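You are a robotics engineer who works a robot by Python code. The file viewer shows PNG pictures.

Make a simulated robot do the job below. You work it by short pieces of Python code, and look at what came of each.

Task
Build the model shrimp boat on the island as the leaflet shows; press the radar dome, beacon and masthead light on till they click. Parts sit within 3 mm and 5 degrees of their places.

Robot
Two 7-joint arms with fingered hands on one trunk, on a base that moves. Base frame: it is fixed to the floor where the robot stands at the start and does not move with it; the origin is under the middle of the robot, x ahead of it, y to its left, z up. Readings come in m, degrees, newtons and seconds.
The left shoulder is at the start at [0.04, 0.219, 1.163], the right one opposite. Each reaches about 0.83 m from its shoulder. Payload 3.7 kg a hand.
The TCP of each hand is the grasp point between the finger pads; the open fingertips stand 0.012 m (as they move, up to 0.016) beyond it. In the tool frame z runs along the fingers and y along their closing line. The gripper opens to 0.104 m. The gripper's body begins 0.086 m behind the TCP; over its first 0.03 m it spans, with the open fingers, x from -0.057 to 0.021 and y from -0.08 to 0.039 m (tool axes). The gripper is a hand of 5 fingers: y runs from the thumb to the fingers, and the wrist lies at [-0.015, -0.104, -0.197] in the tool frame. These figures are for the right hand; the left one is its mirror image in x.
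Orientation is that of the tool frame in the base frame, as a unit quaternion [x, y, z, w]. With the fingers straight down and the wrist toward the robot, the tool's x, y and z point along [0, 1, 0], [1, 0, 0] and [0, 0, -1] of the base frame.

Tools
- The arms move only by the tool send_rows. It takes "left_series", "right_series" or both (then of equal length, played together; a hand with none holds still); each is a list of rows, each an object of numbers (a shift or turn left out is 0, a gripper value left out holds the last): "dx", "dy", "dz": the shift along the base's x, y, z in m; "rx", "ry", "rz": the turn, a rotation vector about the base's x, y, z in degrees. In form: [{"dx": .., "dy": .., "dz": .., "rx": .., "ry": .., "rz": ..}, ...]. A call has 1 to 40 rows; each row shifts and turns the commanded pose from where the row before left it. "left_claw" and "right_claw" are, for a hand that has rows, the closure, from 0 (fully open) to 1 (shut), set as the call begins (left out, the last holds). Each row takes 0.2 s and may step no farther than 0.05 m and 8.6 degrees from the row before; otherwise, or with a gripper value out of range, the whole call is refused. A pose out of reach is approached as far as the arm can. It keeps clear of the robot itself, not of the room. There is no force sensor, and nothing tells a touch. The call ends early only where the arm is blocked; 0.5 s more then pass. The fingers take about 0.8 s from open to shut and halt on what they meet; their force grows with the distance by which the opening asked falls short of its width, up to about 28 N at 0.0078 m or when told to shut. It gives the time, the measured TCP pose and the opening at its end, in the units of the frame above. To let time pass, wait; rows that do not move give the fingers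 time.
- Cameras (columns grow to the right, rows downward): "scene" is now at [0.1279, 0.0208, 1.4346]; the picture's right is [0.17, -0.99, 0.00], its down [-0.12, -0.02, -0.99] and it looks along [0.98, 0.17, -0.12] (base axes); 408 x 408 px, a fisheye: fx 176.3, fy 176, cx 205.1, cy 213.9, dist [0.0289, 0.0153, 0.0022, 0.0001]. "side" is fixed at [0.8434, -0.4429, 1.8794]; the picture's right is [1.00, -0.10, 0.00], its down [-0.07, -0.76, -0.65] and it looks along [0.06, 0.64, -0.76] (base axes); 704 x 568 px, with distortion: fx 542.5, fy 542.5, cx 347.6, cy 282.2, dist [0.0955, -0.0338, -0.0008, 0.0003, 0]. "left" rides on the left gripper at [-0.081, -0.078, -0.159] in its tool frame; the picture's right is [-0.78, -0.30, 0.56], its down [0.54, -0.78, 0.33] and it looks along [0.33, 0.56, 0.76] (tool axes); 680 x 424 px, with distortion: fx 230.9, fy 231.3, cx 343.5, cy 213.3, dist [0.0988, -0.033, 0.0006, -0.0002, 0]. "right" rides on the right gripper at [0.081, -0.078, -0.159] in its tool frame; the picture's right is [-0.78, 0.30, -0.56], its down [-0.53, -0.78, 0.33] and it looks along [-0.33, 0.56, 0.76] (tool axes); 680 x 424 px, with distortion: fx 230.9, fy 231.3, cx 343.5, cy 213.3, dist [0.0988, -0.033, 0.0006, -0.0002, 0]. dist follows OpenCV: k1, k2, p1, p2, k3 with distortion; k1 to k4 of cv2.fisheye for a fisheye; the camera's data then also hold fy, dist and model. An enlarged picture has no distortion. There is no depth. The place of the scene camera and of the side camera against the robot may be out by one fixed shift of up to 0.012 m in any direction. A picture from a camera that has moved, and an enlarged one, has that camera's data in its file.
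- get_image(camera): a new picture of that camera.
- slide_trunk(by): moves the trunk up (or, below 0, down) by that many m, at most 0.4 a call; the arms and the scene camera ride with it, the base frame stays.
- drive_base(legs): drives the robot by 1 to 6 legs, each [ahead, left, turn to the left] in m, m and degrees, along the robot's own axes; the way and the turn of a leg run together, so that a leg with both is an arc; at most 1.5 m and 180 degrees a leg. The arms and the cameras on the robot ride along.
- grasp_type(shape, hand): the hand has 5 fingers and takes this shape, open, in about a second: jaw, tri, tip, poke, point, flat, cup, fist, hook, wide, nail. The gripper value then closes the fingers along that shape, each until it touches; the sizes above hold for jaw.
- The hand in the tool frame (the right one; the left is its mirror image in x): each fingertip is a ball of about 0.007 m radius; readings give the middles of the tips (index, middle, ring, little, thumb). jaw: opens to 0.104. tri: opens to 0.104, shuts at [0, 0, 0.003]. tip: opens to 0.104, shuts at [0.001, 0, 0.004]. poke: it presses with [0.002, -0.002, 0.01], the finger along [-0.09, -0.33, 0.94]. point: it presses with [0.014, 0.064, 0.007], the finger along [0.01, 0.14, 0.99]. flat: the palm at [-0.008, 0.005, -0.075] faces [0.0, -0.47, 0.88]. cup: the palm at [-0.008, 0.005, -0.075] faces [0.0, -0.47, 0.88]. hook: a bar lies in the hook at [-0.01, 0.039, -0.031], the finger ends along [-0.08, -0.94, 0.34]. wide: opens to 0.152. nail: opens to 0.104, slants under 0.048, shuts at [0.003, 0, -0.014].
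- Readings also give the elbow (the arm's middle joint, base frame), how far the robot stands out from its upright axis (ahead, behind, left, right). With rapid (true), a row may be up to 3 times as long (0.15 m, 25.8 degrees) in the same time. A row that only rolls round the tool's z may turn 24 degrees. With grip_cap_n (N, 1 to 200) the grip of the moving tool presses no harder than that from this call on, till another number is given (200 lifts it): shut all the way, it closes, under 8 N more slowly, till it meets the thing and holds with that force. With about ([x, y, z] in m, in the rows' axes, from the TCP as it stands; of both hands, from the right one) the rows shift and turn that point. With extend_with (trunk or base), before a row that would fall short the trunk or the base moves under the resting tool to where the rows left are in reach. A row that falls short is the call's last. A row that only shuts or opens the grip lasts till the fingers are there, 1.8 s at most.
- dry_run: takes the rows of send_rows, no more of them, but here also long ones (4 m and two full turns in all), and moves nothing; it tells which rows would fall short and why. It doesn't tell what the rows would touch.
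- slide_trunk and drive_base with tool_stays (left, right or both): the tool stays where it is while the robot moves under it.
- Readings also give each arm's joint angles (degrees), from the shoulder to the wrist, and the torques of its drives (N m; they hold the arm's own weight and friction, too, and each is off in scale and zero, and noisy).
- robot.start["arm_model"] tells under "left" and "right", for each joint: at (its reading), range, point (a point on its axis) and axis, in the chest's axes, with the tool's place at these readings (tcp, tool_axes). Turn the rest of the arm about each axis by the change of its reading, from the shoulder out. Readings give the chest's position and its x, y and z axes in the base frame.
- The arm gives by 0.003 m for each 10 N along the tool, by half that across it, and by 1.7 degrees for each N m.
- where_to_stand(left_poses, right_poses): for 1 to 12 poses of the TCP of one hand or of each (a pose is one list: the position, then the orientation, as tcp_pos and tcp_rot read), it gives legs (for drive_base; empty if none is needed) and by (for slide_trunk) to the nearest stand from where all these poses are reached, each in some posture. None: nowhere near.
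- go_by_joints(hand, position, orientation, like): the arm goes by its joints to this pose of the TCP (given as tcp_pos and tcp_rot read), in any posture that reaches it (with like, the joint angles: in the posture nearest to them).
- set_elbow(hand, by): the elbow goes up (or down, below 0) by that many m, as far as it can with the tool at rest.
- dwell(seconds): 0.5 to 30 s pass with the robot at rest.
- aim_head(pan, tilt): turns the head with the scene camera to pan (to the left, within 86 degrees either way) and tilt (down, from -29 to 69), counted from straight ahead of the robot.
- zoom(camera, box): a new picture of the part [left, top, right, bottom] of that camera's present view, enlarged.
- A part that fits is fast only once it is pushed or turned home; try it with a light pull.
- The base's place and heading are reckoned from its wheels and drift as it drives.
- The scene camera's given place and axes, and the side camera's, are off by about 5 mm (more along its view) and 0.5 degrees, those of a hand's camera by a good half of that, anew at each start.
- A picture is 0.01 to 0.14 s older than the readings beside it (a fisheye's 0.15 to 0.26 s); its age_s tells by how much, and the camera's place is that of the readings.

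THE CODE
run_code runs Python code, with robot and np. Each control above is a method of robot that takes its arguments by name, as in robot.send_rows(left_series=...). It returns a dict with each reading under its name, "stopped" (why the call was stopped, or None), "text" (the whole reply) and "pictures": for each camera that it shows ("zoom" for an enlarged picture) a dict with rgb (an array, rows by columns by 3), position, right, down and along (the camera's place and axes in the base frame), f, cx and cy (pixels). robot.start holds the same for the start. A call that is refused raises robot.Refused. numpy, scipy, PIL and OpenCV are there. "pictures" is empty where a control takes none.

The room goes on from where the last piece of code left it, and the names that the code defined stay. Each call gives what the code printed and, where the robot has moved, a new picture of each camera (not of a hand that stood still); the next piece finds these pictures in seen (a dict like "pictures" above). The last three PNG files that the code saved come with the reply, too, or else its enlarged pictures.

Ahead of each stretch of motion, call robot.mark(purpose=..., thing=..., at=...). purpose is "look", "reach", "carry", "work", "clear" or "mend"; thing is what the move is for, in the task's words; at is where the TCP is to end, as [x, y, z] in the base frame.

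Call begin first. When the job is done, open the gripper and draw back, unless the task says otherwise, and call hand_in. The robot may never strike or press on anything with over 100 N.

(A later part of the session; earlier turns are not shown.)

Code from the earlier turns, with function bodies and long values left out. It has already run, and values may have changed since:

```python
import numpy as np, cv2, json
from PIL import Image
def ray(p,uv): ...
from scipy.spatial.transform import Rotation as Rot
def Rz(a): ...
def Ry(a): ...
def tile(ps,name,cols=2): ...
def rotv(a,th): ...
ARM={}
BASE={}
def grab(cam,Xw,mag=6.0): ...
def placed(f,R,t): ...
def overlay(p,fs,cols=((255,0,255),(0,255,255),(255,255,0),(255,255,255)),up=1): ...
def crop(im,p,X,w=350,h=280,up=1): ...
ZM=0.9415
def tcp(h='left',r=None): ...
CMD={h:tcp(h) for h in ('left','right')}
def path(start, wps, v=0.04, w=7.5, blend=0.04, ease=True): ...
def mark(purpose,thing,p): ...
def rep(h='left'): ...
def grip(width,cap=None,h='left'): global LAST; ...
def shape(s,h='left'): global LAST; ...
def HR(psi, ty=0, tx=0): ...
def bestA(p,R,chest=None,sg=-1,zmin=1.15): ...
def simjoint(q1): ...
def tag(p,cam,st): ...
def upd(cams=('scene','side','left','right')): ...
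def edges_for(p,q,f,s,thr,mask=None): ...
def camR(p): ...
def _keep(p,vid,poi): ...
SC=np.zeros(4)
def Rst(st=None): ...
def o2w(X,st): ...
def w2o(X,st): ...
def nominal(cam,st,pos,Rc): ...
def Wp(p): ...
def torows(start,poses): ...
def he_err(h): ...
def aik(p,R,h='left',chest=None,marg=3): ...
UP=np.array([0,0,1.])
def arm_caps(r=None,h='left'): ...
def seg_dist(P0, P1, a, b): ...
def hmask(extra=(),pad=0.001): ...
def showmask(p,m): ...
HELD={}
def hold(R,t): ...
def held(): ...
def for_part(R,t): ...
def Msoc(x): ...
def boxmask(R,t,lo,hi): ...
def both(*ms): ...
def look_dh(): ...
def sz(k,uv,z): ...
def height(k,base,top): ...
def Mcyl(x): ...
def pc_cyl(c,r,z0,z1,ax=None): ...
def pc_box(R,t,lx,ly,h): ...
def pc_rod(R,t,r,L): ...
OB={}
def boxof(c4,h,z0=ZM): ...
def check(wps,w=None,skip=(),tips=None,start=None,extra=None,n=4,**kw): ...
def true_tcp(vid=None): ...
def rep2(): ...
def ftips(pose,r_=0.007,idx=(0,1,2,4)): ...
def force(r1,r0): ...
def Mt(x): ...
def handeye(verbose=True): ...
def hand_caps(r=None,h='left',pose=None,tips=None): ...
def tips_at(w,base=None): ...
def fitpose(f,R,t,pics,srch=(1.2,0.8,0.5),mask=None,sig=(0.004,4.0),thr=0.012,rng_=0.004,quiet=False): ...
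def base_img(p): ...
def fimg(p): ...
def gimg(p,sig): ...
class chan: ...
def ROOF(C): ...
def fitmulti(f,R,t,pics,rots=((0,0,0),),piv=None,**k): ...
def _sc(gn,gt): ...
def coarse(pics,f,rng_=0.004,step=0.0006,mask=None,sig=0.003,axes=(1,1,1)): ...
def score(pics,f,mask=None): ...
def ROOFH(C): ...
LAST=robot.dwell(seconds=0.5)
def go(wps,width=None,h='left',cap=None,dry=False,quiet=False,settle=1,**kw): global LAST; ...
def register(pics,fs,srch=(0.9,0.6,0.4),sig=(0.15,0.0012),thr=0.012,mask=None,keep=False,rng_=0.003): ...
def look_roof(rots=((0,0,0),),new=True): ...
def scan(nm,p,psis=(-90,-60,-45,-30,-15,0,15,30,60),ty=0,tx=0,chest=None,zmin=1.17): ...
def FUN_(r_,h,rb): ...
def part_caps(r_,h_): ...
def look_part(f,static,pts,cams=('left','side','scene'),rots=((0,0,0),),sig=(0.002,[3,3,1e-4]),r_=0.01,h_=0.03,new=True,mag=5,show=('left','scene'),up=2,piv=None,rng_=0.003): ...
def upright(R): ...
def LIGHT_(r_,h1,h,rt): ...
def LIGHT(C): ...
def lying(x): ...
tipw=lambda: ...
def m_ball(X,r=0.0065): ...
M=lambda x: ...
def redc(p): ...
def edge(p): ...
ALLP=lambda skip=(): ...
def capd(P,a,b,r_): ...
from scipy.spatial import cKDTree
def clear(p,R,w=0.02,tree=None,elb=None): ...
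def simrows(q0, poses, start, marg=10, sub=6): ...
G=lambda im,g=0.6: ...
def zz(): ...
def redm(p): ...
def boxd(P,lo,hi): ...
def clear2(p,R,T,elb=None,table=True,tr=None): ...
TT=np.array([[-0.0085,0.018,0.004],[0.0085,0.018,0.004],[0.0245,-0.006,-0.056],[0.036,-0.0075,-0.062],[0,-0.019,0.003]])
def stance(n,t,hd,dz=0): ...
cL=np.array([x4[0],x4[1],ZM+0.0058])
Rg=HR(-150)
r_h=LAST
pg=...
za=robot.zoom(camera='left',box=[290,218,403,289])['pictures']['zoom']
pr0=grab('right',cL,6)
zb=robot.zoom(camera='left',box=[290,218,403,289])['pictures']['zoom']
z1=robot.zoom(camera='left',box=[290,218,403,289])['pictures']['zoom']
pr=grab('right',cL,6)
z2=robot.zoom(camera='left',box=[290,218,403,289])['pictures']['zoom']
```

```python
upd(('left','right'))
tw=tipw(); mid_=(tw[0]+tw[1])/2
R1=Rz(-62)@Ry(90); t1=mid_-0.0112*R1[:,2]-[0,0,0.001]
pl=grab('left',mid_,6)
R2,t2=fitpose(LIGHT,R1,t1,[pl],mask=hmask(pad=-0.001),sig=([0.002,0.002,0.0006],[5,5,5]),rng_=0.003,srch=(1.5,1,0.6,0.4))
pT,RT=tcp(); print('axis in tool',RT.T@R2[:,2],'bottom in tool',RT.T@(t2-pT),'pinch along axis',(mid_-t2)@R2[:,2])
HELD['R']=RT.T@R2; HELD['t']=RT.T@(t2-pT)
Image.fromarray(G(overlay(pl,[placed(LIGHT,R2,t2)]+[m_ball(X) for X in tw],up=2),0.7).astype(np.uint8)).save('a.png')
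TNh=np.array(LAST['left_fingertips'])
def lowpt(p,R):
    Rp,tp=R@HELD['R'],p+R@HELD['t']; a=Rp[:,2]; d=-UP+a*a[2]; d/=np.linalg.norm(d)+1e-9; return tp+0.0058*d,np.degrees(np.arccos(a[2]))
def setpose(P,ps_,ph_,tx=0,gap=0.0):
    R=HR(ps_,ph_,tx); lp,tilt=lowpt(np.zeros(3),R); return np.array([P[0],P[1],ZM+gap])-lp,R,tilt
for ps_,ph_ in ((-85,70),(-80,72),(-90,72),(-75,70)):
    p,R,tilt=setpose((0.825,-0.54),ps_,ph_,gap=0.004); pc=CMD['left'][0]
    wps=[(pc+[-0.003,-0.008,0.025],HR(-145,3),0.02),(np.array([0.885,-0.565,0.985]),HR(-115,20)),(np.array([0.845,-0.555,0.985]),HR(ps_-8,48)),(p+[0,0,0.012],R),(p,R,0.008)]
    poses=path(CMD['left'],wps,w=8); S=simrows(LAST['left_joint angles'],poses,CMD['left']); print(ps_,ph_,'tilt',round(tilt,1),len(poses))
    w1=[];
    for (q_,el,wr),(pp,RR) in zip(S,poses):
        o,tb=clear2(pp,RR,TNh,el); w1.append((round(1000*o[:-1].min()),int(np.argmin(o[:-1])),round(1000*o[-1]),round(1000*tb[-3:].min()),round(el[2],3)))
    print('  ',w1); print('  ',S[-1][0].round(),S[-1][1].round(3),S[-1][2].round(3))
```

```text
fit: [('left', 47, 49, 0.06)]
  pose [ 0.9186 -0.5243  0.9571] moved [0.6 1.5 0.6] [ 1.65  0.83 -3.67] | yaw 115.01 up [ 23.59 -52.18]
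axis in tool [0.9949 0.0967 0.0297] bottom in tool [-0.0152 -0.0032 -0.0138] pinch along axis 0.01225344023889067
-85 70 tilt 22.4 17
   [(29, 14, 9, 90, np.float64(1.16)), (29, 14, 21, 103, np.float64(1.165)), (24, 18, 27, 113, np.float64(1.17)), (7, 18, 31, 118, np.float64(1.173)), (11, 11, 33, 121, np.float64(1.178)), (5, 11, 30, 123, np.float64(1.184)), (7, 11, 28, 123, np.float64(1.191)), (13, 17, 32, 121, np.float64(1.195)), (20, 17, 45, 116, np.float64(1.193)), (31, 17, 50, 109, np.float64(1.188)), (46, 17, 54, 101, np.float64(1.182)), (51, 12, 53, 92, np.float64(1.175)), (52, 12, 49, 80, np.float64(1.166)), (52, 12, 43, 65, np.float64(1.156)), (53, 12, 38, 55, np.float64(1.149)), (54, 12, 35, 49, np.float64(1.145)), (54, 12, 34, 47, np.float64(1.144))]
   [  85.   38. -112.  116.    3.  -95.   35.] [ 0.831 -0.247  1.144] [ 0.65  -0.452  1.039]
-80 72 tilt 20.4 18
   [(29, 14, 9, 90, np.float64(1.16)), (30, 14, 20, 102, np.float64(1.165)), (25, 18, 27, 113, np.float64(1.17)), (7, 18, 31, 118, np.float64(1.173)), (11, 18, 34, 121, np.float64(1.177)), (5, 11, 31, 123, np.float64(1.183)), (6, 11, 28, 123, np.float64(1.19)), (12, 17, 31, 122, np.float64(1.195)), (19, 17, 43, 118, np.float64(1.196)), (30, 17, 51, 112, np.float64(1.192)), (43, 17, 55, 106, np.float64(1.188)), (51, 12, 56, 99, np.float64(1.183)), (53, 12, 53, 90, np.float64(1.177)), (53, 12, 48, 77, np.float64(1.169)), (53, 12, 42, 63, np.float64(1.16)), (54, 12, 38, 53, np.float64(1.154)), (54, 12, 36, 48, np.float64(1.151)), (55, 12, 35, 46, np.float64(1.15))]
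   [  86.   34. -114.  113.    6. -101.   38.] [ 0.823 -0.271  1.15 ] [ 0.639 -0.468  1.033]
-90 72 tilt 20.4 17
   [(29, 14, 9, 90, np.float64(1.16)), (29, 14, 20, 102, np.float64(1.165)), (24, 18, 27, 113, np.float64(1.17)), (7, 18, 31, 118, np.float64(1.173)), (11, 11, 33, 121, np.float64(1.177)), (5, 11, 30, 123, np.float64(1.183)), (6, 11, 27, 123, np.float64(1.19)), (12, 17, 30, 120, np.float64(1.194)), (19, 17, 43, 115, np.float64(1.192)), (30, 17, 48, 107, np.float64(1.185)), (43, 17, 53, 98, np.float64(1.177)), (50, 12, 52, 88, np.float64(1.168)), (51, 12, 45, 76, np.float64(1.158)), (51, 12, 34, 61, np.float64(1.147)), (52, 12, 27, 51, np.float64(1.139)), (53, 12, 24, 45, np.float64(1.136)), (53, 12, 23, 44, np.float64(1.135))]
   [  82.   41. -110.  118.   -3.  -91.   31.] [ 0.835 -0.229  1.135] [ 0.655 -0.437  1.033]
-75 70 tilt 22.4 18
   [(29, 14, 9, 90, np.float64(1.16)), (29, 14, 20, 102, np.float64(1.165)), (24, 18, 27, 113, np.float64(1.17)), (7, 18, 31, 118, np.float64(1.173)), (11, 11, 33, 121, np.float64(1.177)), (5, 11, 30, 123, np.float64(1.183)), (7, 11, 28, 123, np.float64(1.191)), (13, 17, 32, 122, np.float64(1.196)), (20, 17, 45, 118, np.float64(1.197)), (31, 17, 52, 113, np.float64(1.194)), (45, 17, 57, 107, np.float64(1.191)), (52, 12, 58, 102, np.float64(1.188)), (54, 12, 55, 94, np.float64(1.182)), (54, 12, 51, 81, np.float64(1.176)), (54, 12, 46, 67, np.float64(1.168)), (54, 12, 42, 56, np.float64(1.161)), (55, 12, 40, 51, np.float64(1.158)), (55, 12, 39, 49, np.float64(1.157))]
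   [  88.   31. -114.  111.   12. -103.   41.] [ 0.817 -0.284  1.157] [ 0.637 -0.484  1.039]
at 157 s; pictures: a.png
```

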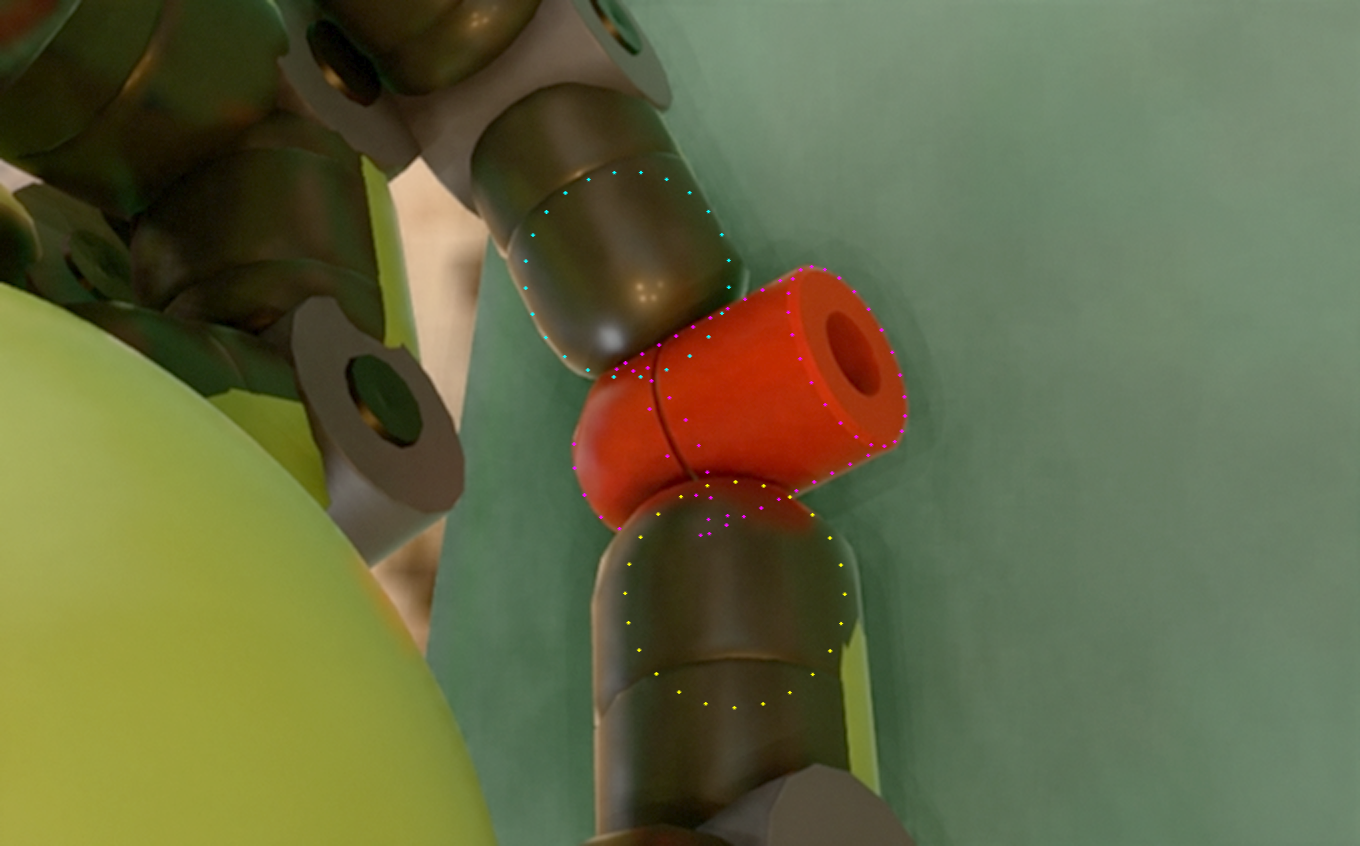

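```python
def lay(P,h,tau,gap=0.0):
    # hand pose: the held light leans tau toward heading h, hand comes from behind
    R=HR(h-90,90-tau); a=R@HELD['R'][:,2]; want=np.cos(np.radians(tau))*UP+np.sin(np.radians(tau))*np.array([np.cos(np.radians(h)),np.sin(np.radians(h)),0])
    ax_=np.cross(a,want); R=rotv(ax_/np.linalg.norm(ax_),np.arcsin(np.linalg.norm(ax_)))@R; lp,tilt=lowpt(np.zeros(3),R); return np.array([P[0],P[1],ZM+gap])-lp,R
def simclear(wps,T,w=8,start=None,q0=None,show=True,tr=None):
    start=start or CMD['left']; poses=path(start,wps,w=w); S=simrows(q0 if q0 is not None else LAST['left_joint angles'],poses,start,sub=3); o_=[]; lim=np.degrees(ARM['left']['lim'])
    for (q_,el,wr),(pp,RR) in zip(S,poses):
        o,tb=clear2(pp,RR,T,el,tr=tr); o_.append((round(1000*o[:-1].min()),int(np.argmin(o[:-1])),round(1000*o[-1]),round(1000*tb[-3:].min()),int(np.minimum(q_-lim[:,0],lim[:,1]-q_).min())))
    if show: print(len(poses),'rows (hand,caps,forearm,table,joint):',o_); print('  end q',S[-1][0].round().astype(int).tolist(),'elbow',S[-1][1].round(3),'wrist',S[-1][2].round(3))
    return o_
pS,RS=lay((0.828,-0.54),8,15,gap=0.005); pc=CMD['left'][0]
wps=[(pc+[-0.001,-0.003,0.03],HR(-146,0),0.02),(np.array([0.905,-0.555,1.005]),HR(-122,8)),(np.array([0.865,-0.57,1.005]),HR(-98,28)),(np.array([0.838,-0.56,0.99]),HR(-86,55)),(pS+[0,0,0.012],RS),(pS,RS,0.008)]
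simclear(wps,TNh); go(wps,dry=True,w=8)
```

```text
19 rows (hand,caps,forearm,table,joint): [(29, 14, 8, 90, 20), (31, 14, 19, 104, 22), (33, 14, 32, 120, 28), (33, 11, 39, 130, 36), (25, 11, 47, 140, 44), (17, 11, 53, 146, 50), (11, 11, 52, 147, 52), (13, 11, 51, 145, 48), (23, 11, 55, 142, 45), (36, 11, 64, 136, 39), (47, 13, 67, 126, 34), (54, 12, 68, 115, 30), (59, 12, 66, 104, 28), (60, 12, 61, 92, 27), (57, 12, 53, 74, 21), (54, 12, 45, 56, 14), (53, 12, 40, 44, 11), (54, 12, 38, 39, 10), (54, 12, 38, 37, 10)]
  end q [88, 31, -121, 112, 1, -104, 44] elbow [ 0.817 -0.283  1.156] wrist [ 0.636 -0.462  1.01 ]
19 every row is in reach
at 157 s; pictures: scene, side
```

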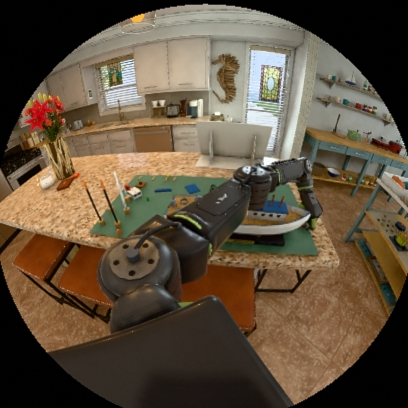

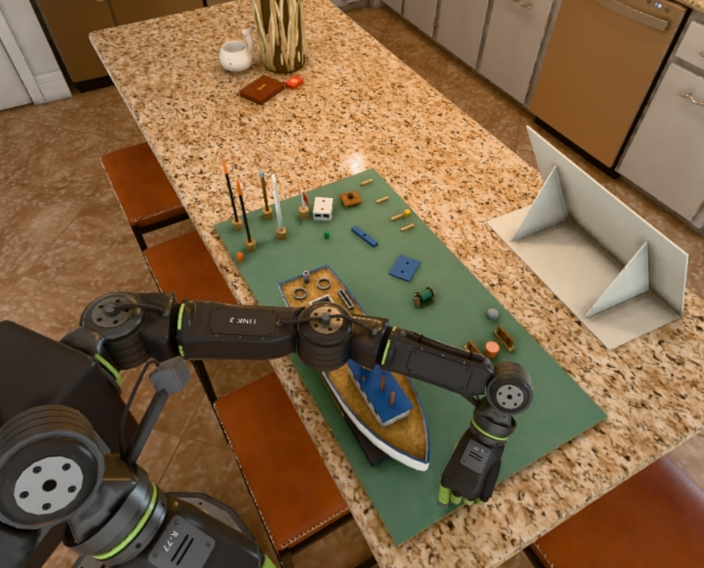

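```python
def ontool(uv,x):
    b=BASE['left']; pos,Rc=nominal('left',b['st'],b['position'],camR(b)); q=dict(b); q.update(position=pos,right=Rc[:,0],down=Rc[:,1],along=Rc[:,2])
    o,d=ray(q,uv); p,R=tcp(); o=R.T@(o-p); d=R.T@d; return (o+d*(x-o[0])/d[0]).round(4)
print('IP',ontool((355,298),-0.010),'IP outer',ontool((359,309),-0.008),'MCP',ontool((312,330),-0.012),'MCP outer',ontool((312,345),-0.004),'base outer',ontool((275,322),-0.006),'idx DIP',ontool((334,222),-0.010),'idx PIP',ontool((310,192),-0.010))
_hc=hand_caps
def hand_caps(r=None,h='left',pose=None,tips=None):
    C=_hc(r,h,pose,tips); r=r or LAST; T=np.array(r[h+'_fingertips']) if tips is None else np.array(tips)
    if T[4,2]<-0.008:
        p,R=pose or tcp(h,r); y=T[4,1]; A=np.array([-0.002,y-0.020,-0.019]); B=np.array([-0.002,y-0.027,-0.052]); D=np.array([-0.001,-0.030,-0.09]); W=lambda v:p+(1+SC[0])*R@v
        C[12]=(W(A),W(T[4]),0.009); C[13]=(W(A),W(B),0.0115); C[11]=(W(B),W(D),0.0185)
    return C
wps=[(pc+[-0.001,-0.004,0.03],HR(-146,0),0.02),(np.array([0.908,-0.568,1.005]),HR(-122,8)),(np.array([0.865,-0.588,1.005]),HR(-98,28)),(np.array([0.836,-0.568,0.99]),HR(-86,55)),(pS+[0,0,0.012],RS),(pS,RS,0.008)]
simclear(wps,TNh); go(wps,dry=True,w=8)
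```

```text
IP [-0.01   -0.0371 -0.0223] IP outer [-0.008  -0.0427 -0.018 ] MCP [-0.012  -0.054  -0.0697] MCP outer [-0.004  -0.0574 -0.0619] base outer [-0.006  -0.0483 -0.0829] idx DIP [-0.01    0.0236 -0.0159] idx PIP [-0.01    0.044  -0.0374]
19 rows (hand,caps,forearm,table,joint): [(29, 14, 8, 90, 20), (31, 14, 19, 104, 22), (35, 14, 32, 120, 27), (37, 18, 38, 130, 36), (33, 11, 46, 140, 44), (25, 11, 52, 146, 49), (15, 11, 52, 147, 52), (14, 11, 51, 145, 47), (22, 11, 56, 142, 44), (34, 11, 65, 136, 42), (43, 13, 70, 126, 37), (47, 13, 70, 115, 33), (52, 13, 69, 105, 30), (52, 13, 64, 92, 28), (48, 13, 57, 74, 21), (43, 13, 49, 56, 14), (41, 13, 44, 44, 11), (41, 13, 42, 39, 10), (42, 13, 41, 37, 10)]
  end q [89, 30, -123, 112, 2, -104, 46] elbow [ 0.816 -0.287  1.162] wrist [ 0.636 -0.462  1.01 ]
19 every row is in reach
at 157 s; pictures: scene, side
```

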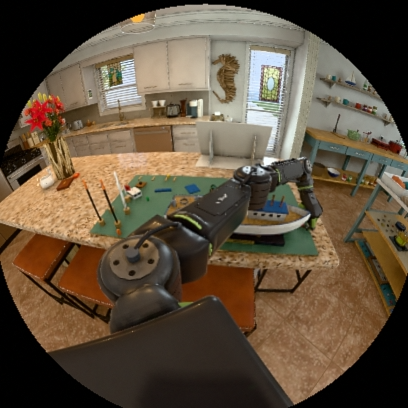

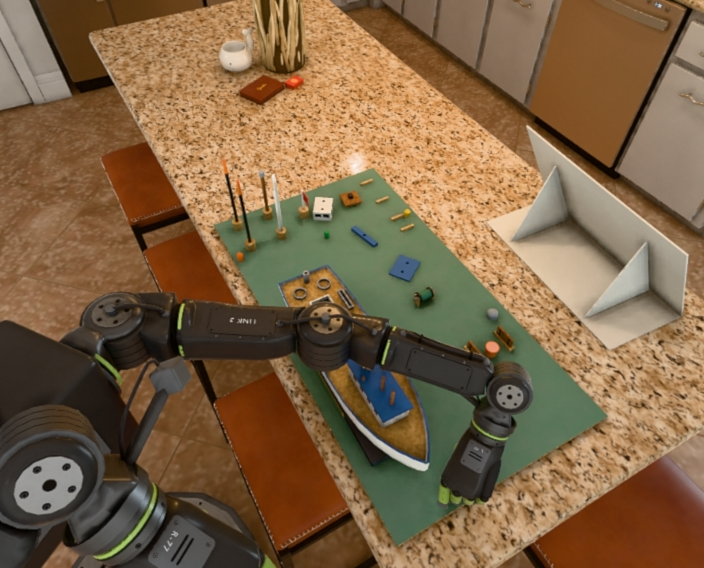

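```python
wps[1]=(np.array([0.908,-0.573,1.005]),HR(-122,8)); wps[2]=(np.array([0.865,-0.594,1.005]),HR(-98,28))
mark('mend','red light',pS)
go(wps,w=8,settle=2); r_h=LAST; print(np.round(LAST['left_fingertips'],4).tolist())
upd(); R1,t1=held(); X=t1+0.008*R1[:,2]
ps=[grab('left',X,5),grab('right',X,6),grab('side',X,6),grab('scene',X,6)]
tile([G(overlay(p,[placed(LIGHT,R1,t1)]),0.8) for p in ps],'a.png',2)
```

```text
t 161.7 stopped None | tcp [ 0.8399 -0.54    0.959 ] err mm [ 0.3  0.1 -0.8] deg [-0.03  0.05  0.33] | w 0.0071 | q [96, 26, -130, 112, 9, -104, 53] elbow [ 0.806 -0.309  1.182] chest z 1.1602
[[-0.0031, 0.0097, -0.0148], [0.0079, -0.0028, -0.0573], [0.0256, -0.005, -0.0646], [0.037, -0.0052, -0.0694], [-0.0031, -0.013, -0.0143]]
at 162 s; pictures: scene, left, side, a.png
```

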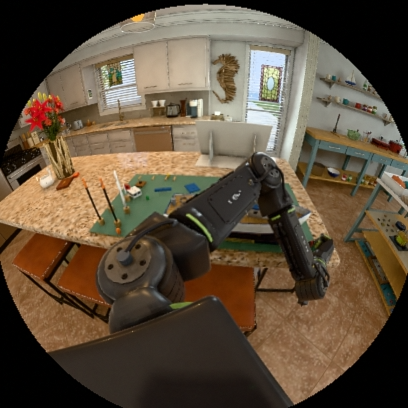

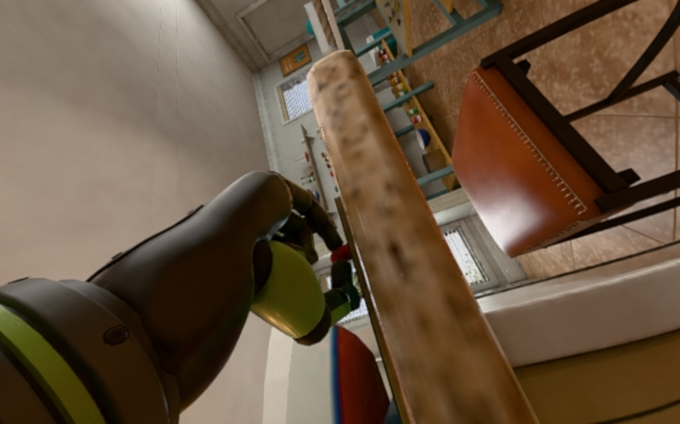

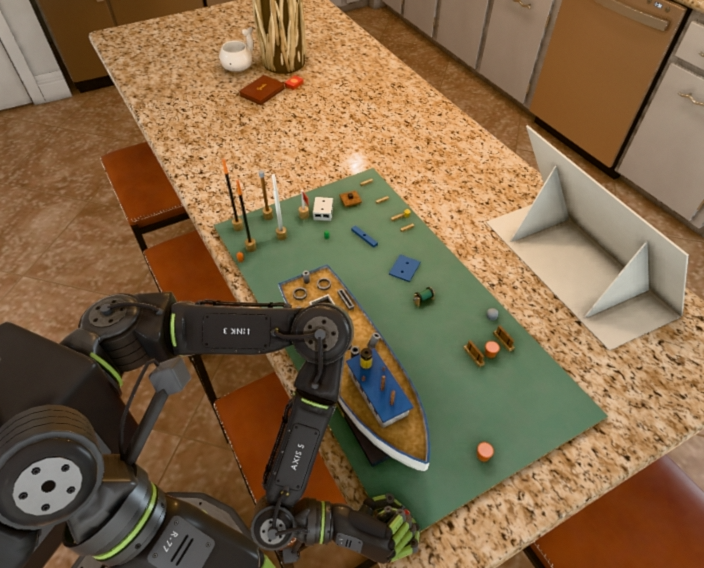

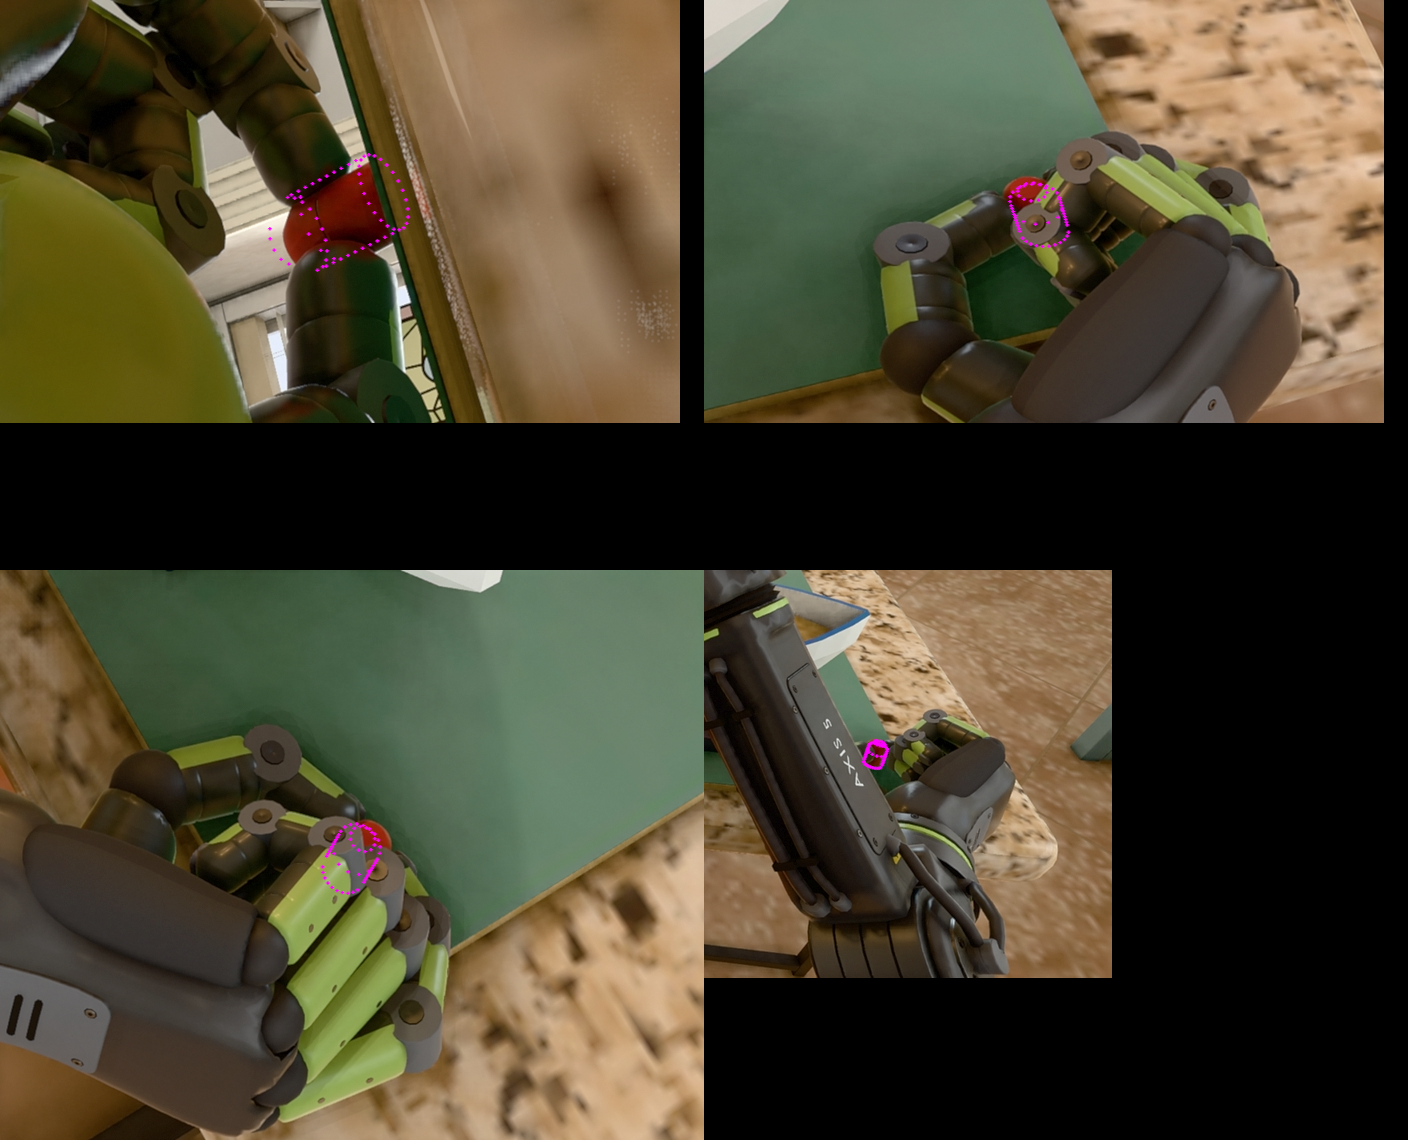

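```python
upd(('left','right','side')); R1,t1=held(); X=t1+0.012*R1[:,2]
ps=[grab('left',X,6),grab('right',X,6),grab('side',X,6)]
tz=CMD['left'][1][:,2]
ims=[G(crop(overlay(p,[placed(LIGHT,R1,t1+0.0035*tz)],up=u),p,X,500,420,u),0.55) for p,u in zip(ps,(2,4,4))]+[G(crop(overlay(p,[],up=u),p,X,500,420,u),0.5) for p,u in zip(ps,(2,4,4))]
tile(ims,'a.png',3)
```

```text
at 162 s; pictures: a.png
```

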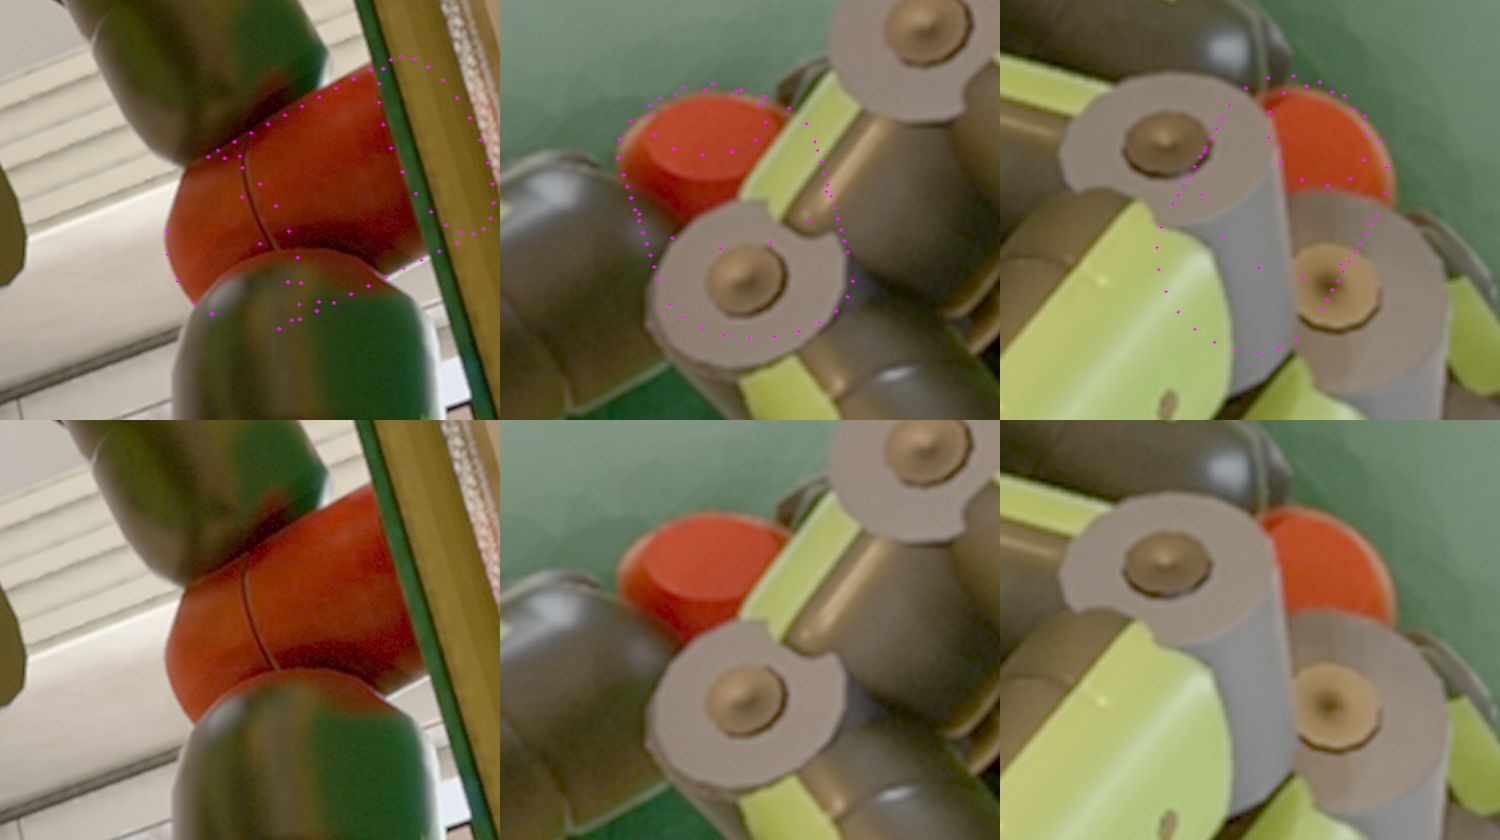

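```python
hd_=np.array([np.cos(np.radians(8)),np.sin(np.radians(8)),0])
pD=pS-[0,0,0.0042]-0.0015*hd_
mark('mend','red light',pD)
go([(pS-[0,0,0.003],RS,0.004),(pD,RS,0.002)],settle=0); force(LAST,r_h)
za=grab('left',X,6)
grip(0.024,cap=5)
upd(('left','right','side'))
ps=[za]+[grab('left',X,6),grab('right',X,6),grab('side',X,6)]
tile([G(crop(overlay(p,[],up=u),p,X,600,420,u),0.55) for p,u in zip(ps,(1,1,3,3))],'a.png',2)
```

```text
t 162.7 stopped None | tcp [ 0.8391 -0.5399  0.9557] err mm [1.  0.4 0. ] deg [0.04 0.04 0.24] | w 0.0071 | q [95, 26, -130, 112, 9, -104, 53] elbow [ 0.807 -0.309  1.18 ] chest z 1.1602
  dtorque [-0.3   0.43  0.05  0.86  0.15  0.05  0.04] force on hand ~ [ 1.8 -2.5 -0.7]
t 164.0 stopped None | tcp [ 0.8391 -0.5397  0.9554] err mm [ 1.1  0.6 -0.3] deg [0.04 0.04 0.24] | w 0.0239 | q [95, 26, -130, 112, 9, -104, 53] elbow [ 0.807 -0.309  1.18 ] chest z 1.1602
tips [[-0.0018, 0.0182, -0.0129], [0.0093, -0.0035, -0.0481], [0.0249, -0.0077, -0.058], [0.0356, -0.0081, -0.0634], [-0.002, -0.0195, -0.0148]]
at 164 s; pictures: scene, left, side, a.png
```

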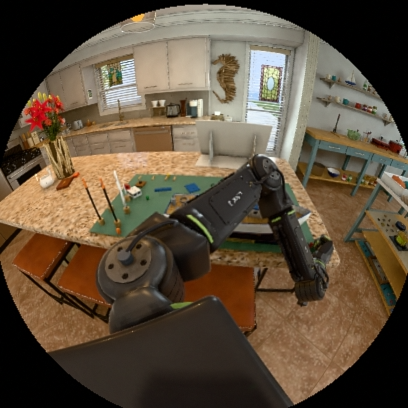

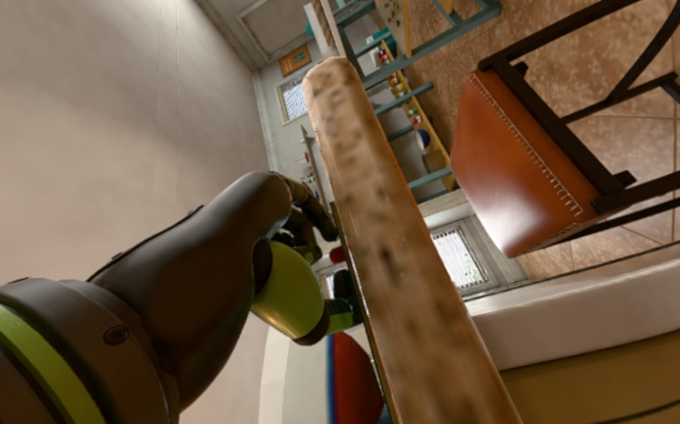

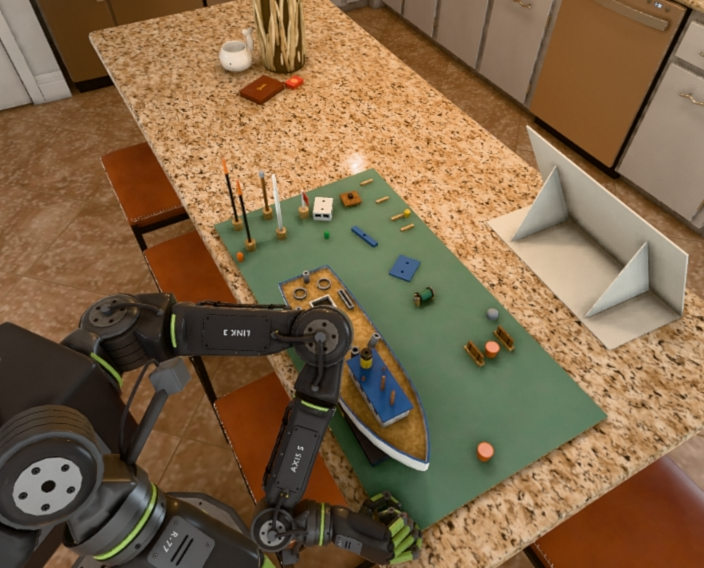

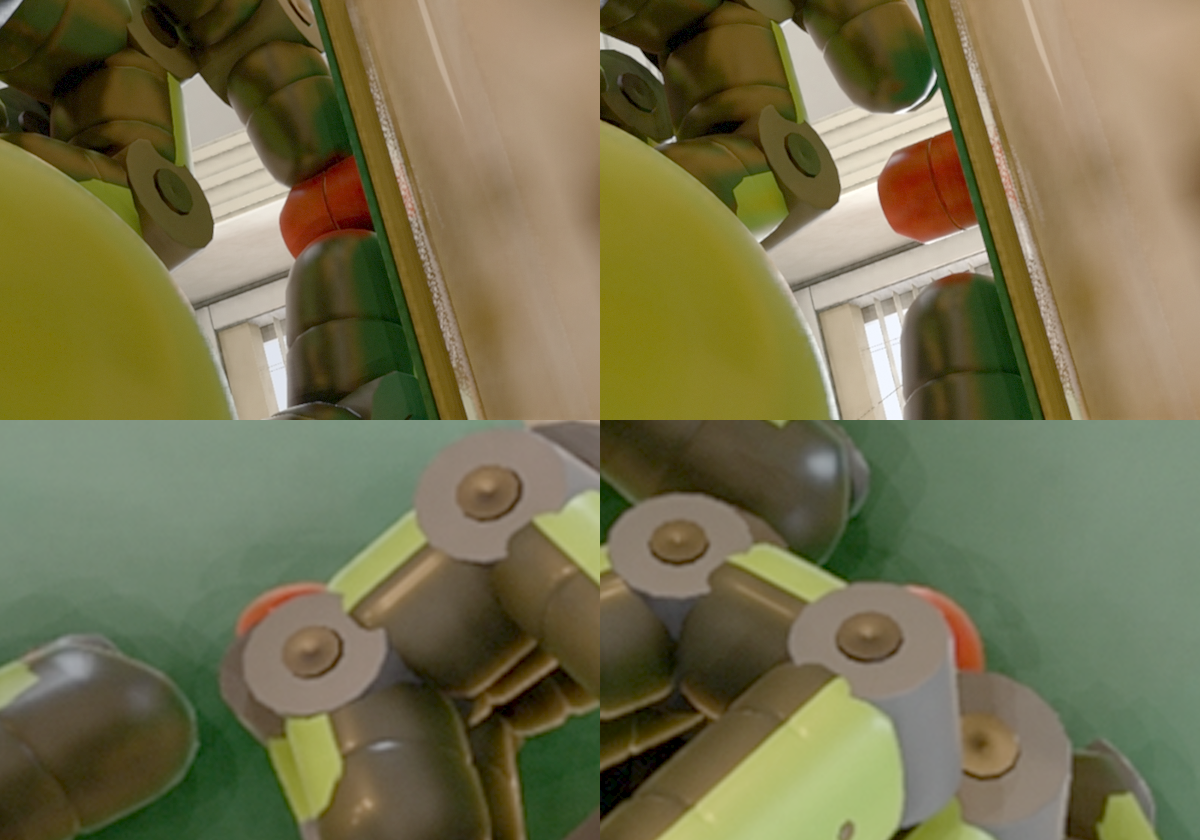

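```python
cR=np.array([0.829,-0.541,ZM])
for ps_ in (-75,-60,-45,-30,0,30):
    s=''
    for ty in (0,4,8):
        R=HR(ps_,ty); p=cR+[0,0,0.014]; o,tb=clear2(p,R,TT); b=bestA(p,R); s+=' | ty%d cl %d(%d) m%s'%(ty,1000*o.min(),np.argmin(o),None if b is None else round(b[3]))
    print(ps_,s)
OB['red']=pc_cyl(cR,0.006,ZM,ZM+0.019); tree=cKDTree(ALLP())
T0=np.array(LAST['left_fingertips']); p0,R0=CMD['left']
wps=[(p0+[0,0,0.024],R0,0.012),(np.array([0.828,-0.548,0.998]),HR(-70,40)),(np.array([0.824,-0.547,1.0]),HR(-50,4))]
simclear(wps,T0); go(wps,dry=True,w=8)
To=np.array([[-0.008,0.059,0.003],[0.009,0.059,0.004],[0.028,0.06,0],[0.043,0.057,-0.019],[0,-0.06,0.002]]); o,tb=clear2(*wps[-1][:2],To); print('open',(1000*o).round())
```

```text
-75  | ty0 cl 0(16) m40 | ty4 cl 5(16) m39 | ty8 cl 12(16) m37
-60  | ty0 cl 4(15) m37 | ty4 cl 10(15) m37 | ty8 cl 17(15) m36
-45  | ty0 cl 3(15) m36 | ty4 cl 8(15) m37 | ty8 cl 15(15) m37
-30  | ty0 cl 0(15) m37 | ty4 cl 4(15) m36 | ty8 cl 10(15) m33
0  | ty0 cl -3(7) m28 | ty4 cl -2(7) m26 | ty8 cl 0(7) m25
30  | ty0 cl 9(7) m21 | ty4 cl 9(7) m19 | ty8 cl 10(7) m19
14 rows (hand,caps,forearm,table,joint): [(4, 12, 60, 37, 10), (6, 12, 64, 44, 10), (13, 12, 69, 56, 11), (19, 12, 73, 71, 14), (24, 12, 77, 88, 18), (30, 12, 80, 103, 21), (35, 12, 84, 117, 25), (40, 12, 85, 126, 28), (42, 12, 84, 132, 30), (43, 12, 82, 136, 32), (39, 9, 79, 139, 34), (33, 9, 76, 141, 35), (29, 10, 74, 142, 36), (28, 10, 73, 142, 36)]
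  end q [97, 49, -95, 107, 60, -76, 65] elbow [ 0.846 -0.187  1.199] wrist [ 0.757 -0.467  1.198]
14 every row is in reach
open [ 77.  59.  60.  57.  45.  63.  36.  52.  56.  56.  62.  65.  48.  33.  57. 173.]
at 164 s; pictures: scene, side
```

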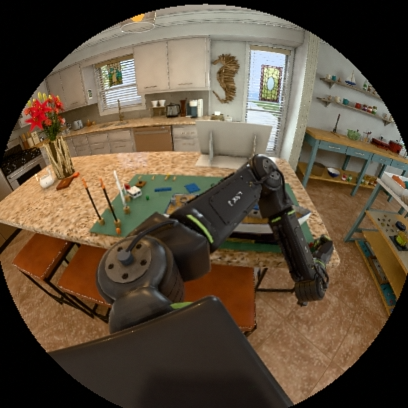

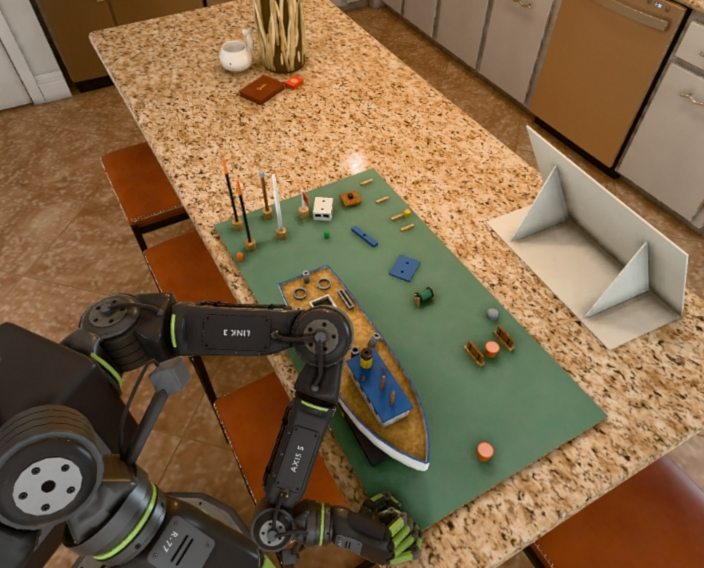

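```python
wps[-1]=(np.array([0.826,-0.545,0.997]),HR(-55,6))
mark('mend','red light',cR+[0,0,0.014])
go(wps,w=8,settle=0); shape('tri'); rep()
upd(); X=cR+[0,0,0.009]
ps=[grab('left',X,5),grab('right',X,6),grab('side',X,6),grab('scene',X,6)]
tile([G(overlay(p,[placed(LIGHT,np.eye(3),cR)]),0.8) for p in ps],'a.png',2)
```

```text
t 167.2 stopped None | tcp [ 0.8278 -0.5444  0.9946] err mm [ 1.8  0.6 -2.4] deg [ 0.21  0.31 -0.19] | w 0.0239 | q [97, 50, -95, 108, 60, -74, 59] elbow [ 0.845 -0.186  1.196] chest z 1.1597
tips [[-0.0081, 0.0578, 0.003], [0.009, 0.0523, 0.0038], [0.0244, -0.0077, -0.0561], [0.0358, -0.0078, -0.062], [-0.0011, -0.0586, 0.0011]]
t 168.1 stopped None | tcp [ 0.8278 -0.5444  0.9946] err mm [ 1.8  0.6 -2.4] deg [ 0.23  0.2  -0.19] | w 0.094 | q [97, 50, -95, 108, 60, -74, 59] elbow [ 0.845 -0.186  1.196] chest z 1.1597
at 170 s; pictures: scene, left, side, a.png
```

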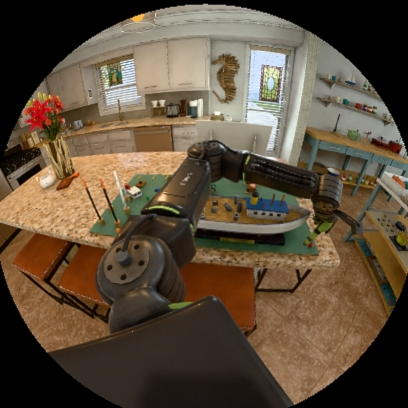

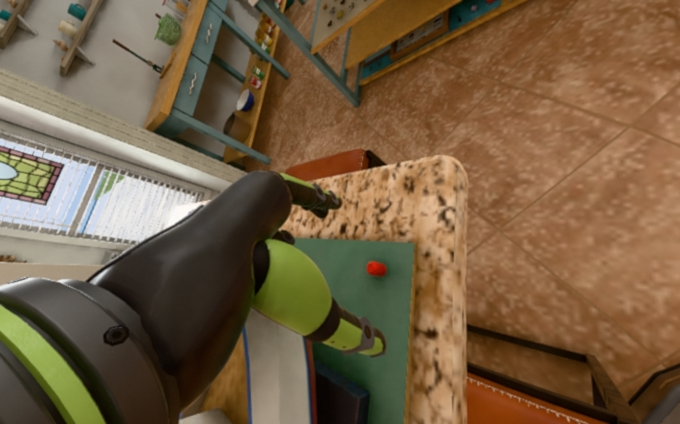

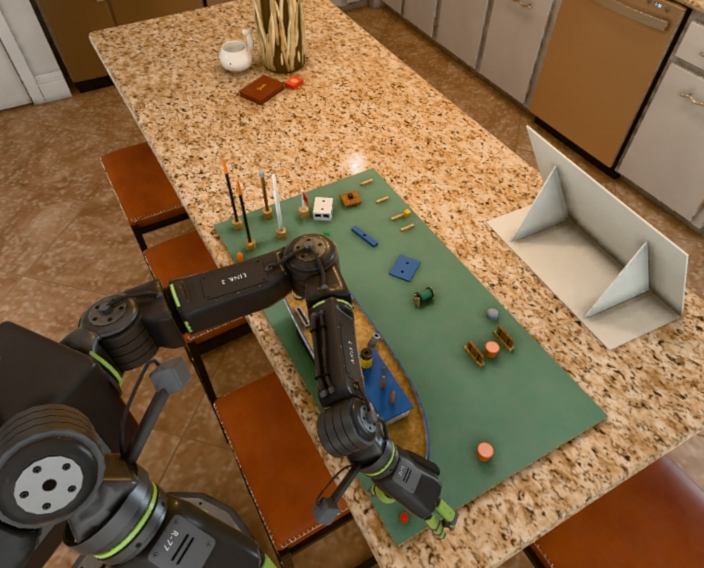

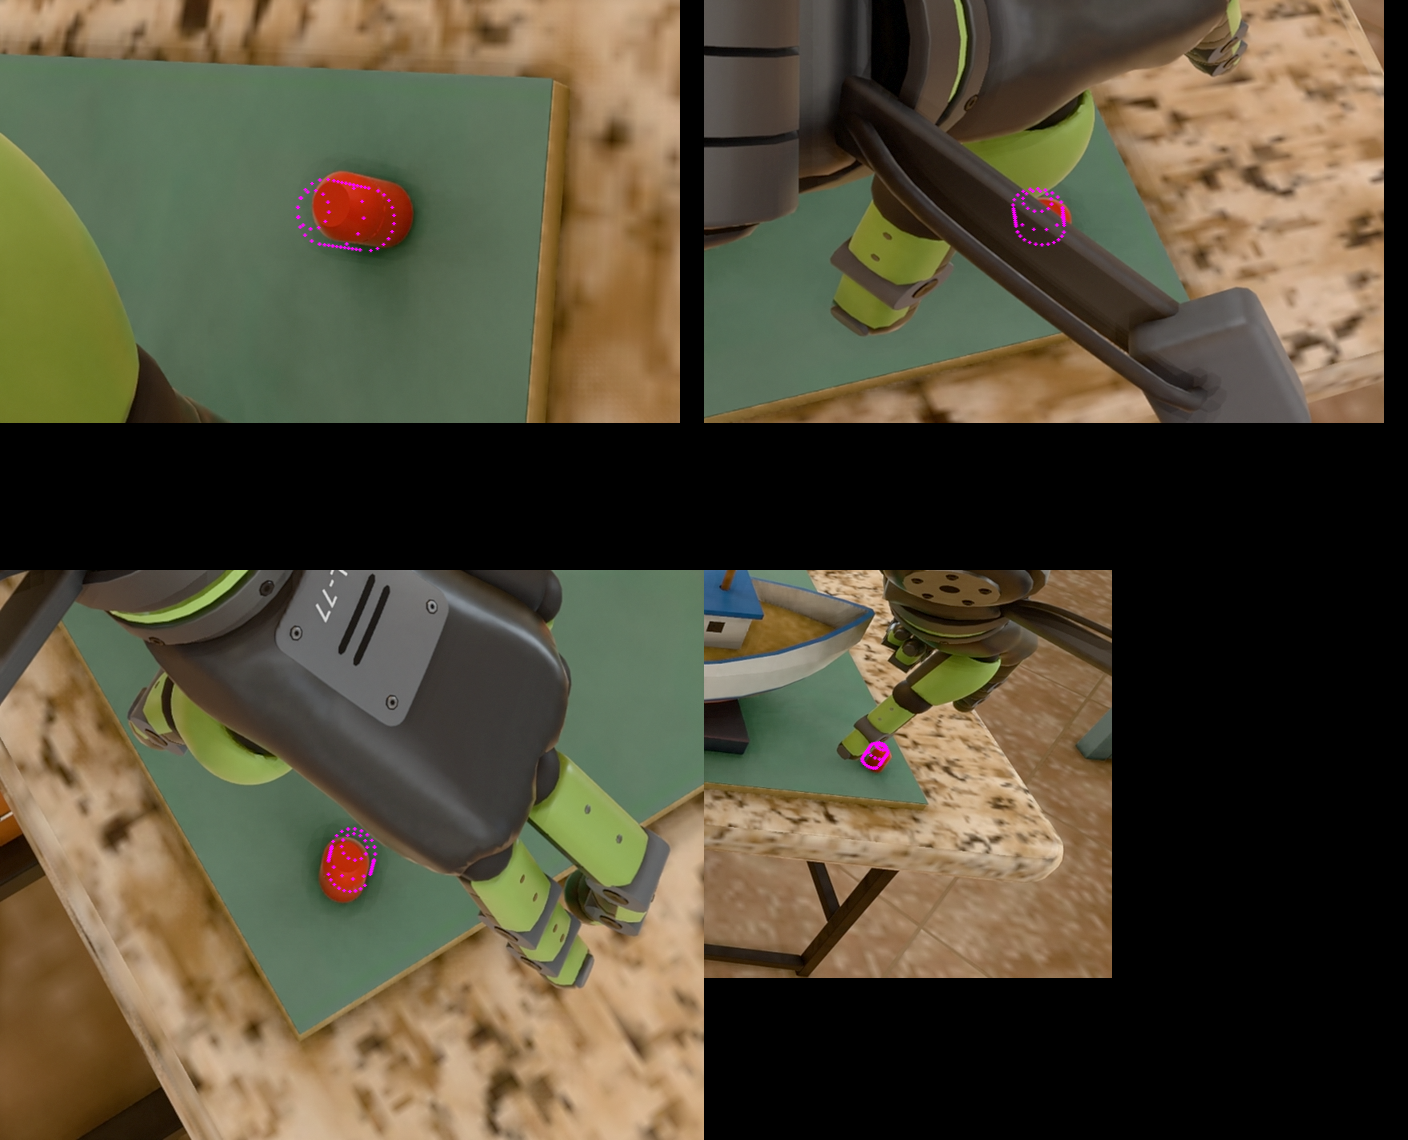

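```python
def tipsnow():
    import re,ast
    r=robot.dry_run(left_series=[{'dx':0.0}]); T=np.array(ast.literal_eval(re.search(r'\[\[.*\]\]',r['text']).group(0)))
    R=Rot.from_quat(LAST['left_tcp_rot']).as_matrix(); return (T-np.array(LAST['left_tcp_pos']))@R
print(tipsnow().round(4))
upd(('left','side')); X=cR+[0,0,0.009]
psd=grab('side',X,6); pl=grab('left',X,6)
_,tS=fitpose(LIGHT,np.eye(3),cR+[-0.003,-0.002,0],[psd],sig=([0.003,0.003,1e-5],1e-3),mask=hmask(pad=-0.004))
_,tL=fitpose(LIGHT,np.eye(3),cR+[-0.003,-0.002,0],[pl],sig=([0.003,0.003,1e-5],1e-3),mask=hmask())
tile([G(crop(overlay(pl,[placed(LIGHT,np.eye(3),tL)],up=2),pl,X,500,400,2),0.8),G(crop(overlay(psd,[placed(LIGHT,np.eye(3),tS)],up=3),psd,X,500,400,3),0.8),grab('left',tcp()[0]+tcp()[1]@[0,0.04,-0.01],3)],'a.png',2)
```

```text
[[-0.0087  0.0566  0.002 ]
 [ 0.0074  0.0588  0.0027]
 [ 0.0236 -0.0079 -0.0567]
 [ 0.0343 -0.0084 -0.0626]
 [-0.0018 -0.0593  0.0001]]
  fit: [('side', 33, 41, 0.13)]
  pose [ 0.826  -0.5426  0.9415] moved [-0.   0.4 -0. ] [ 0. -0. -0.] | yaw -0.00 up [-0. -0.]
  fit: [('left', 38, 53, 0.27)]
  pose [ 0.8252 -0.5426  0.9415] moved [-0.8  0.4  0. ] [ 0. -0. -0.] | yaw -0.00 up [-0. -0.]
at 174 s; pictures: scene, side, a.png
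```

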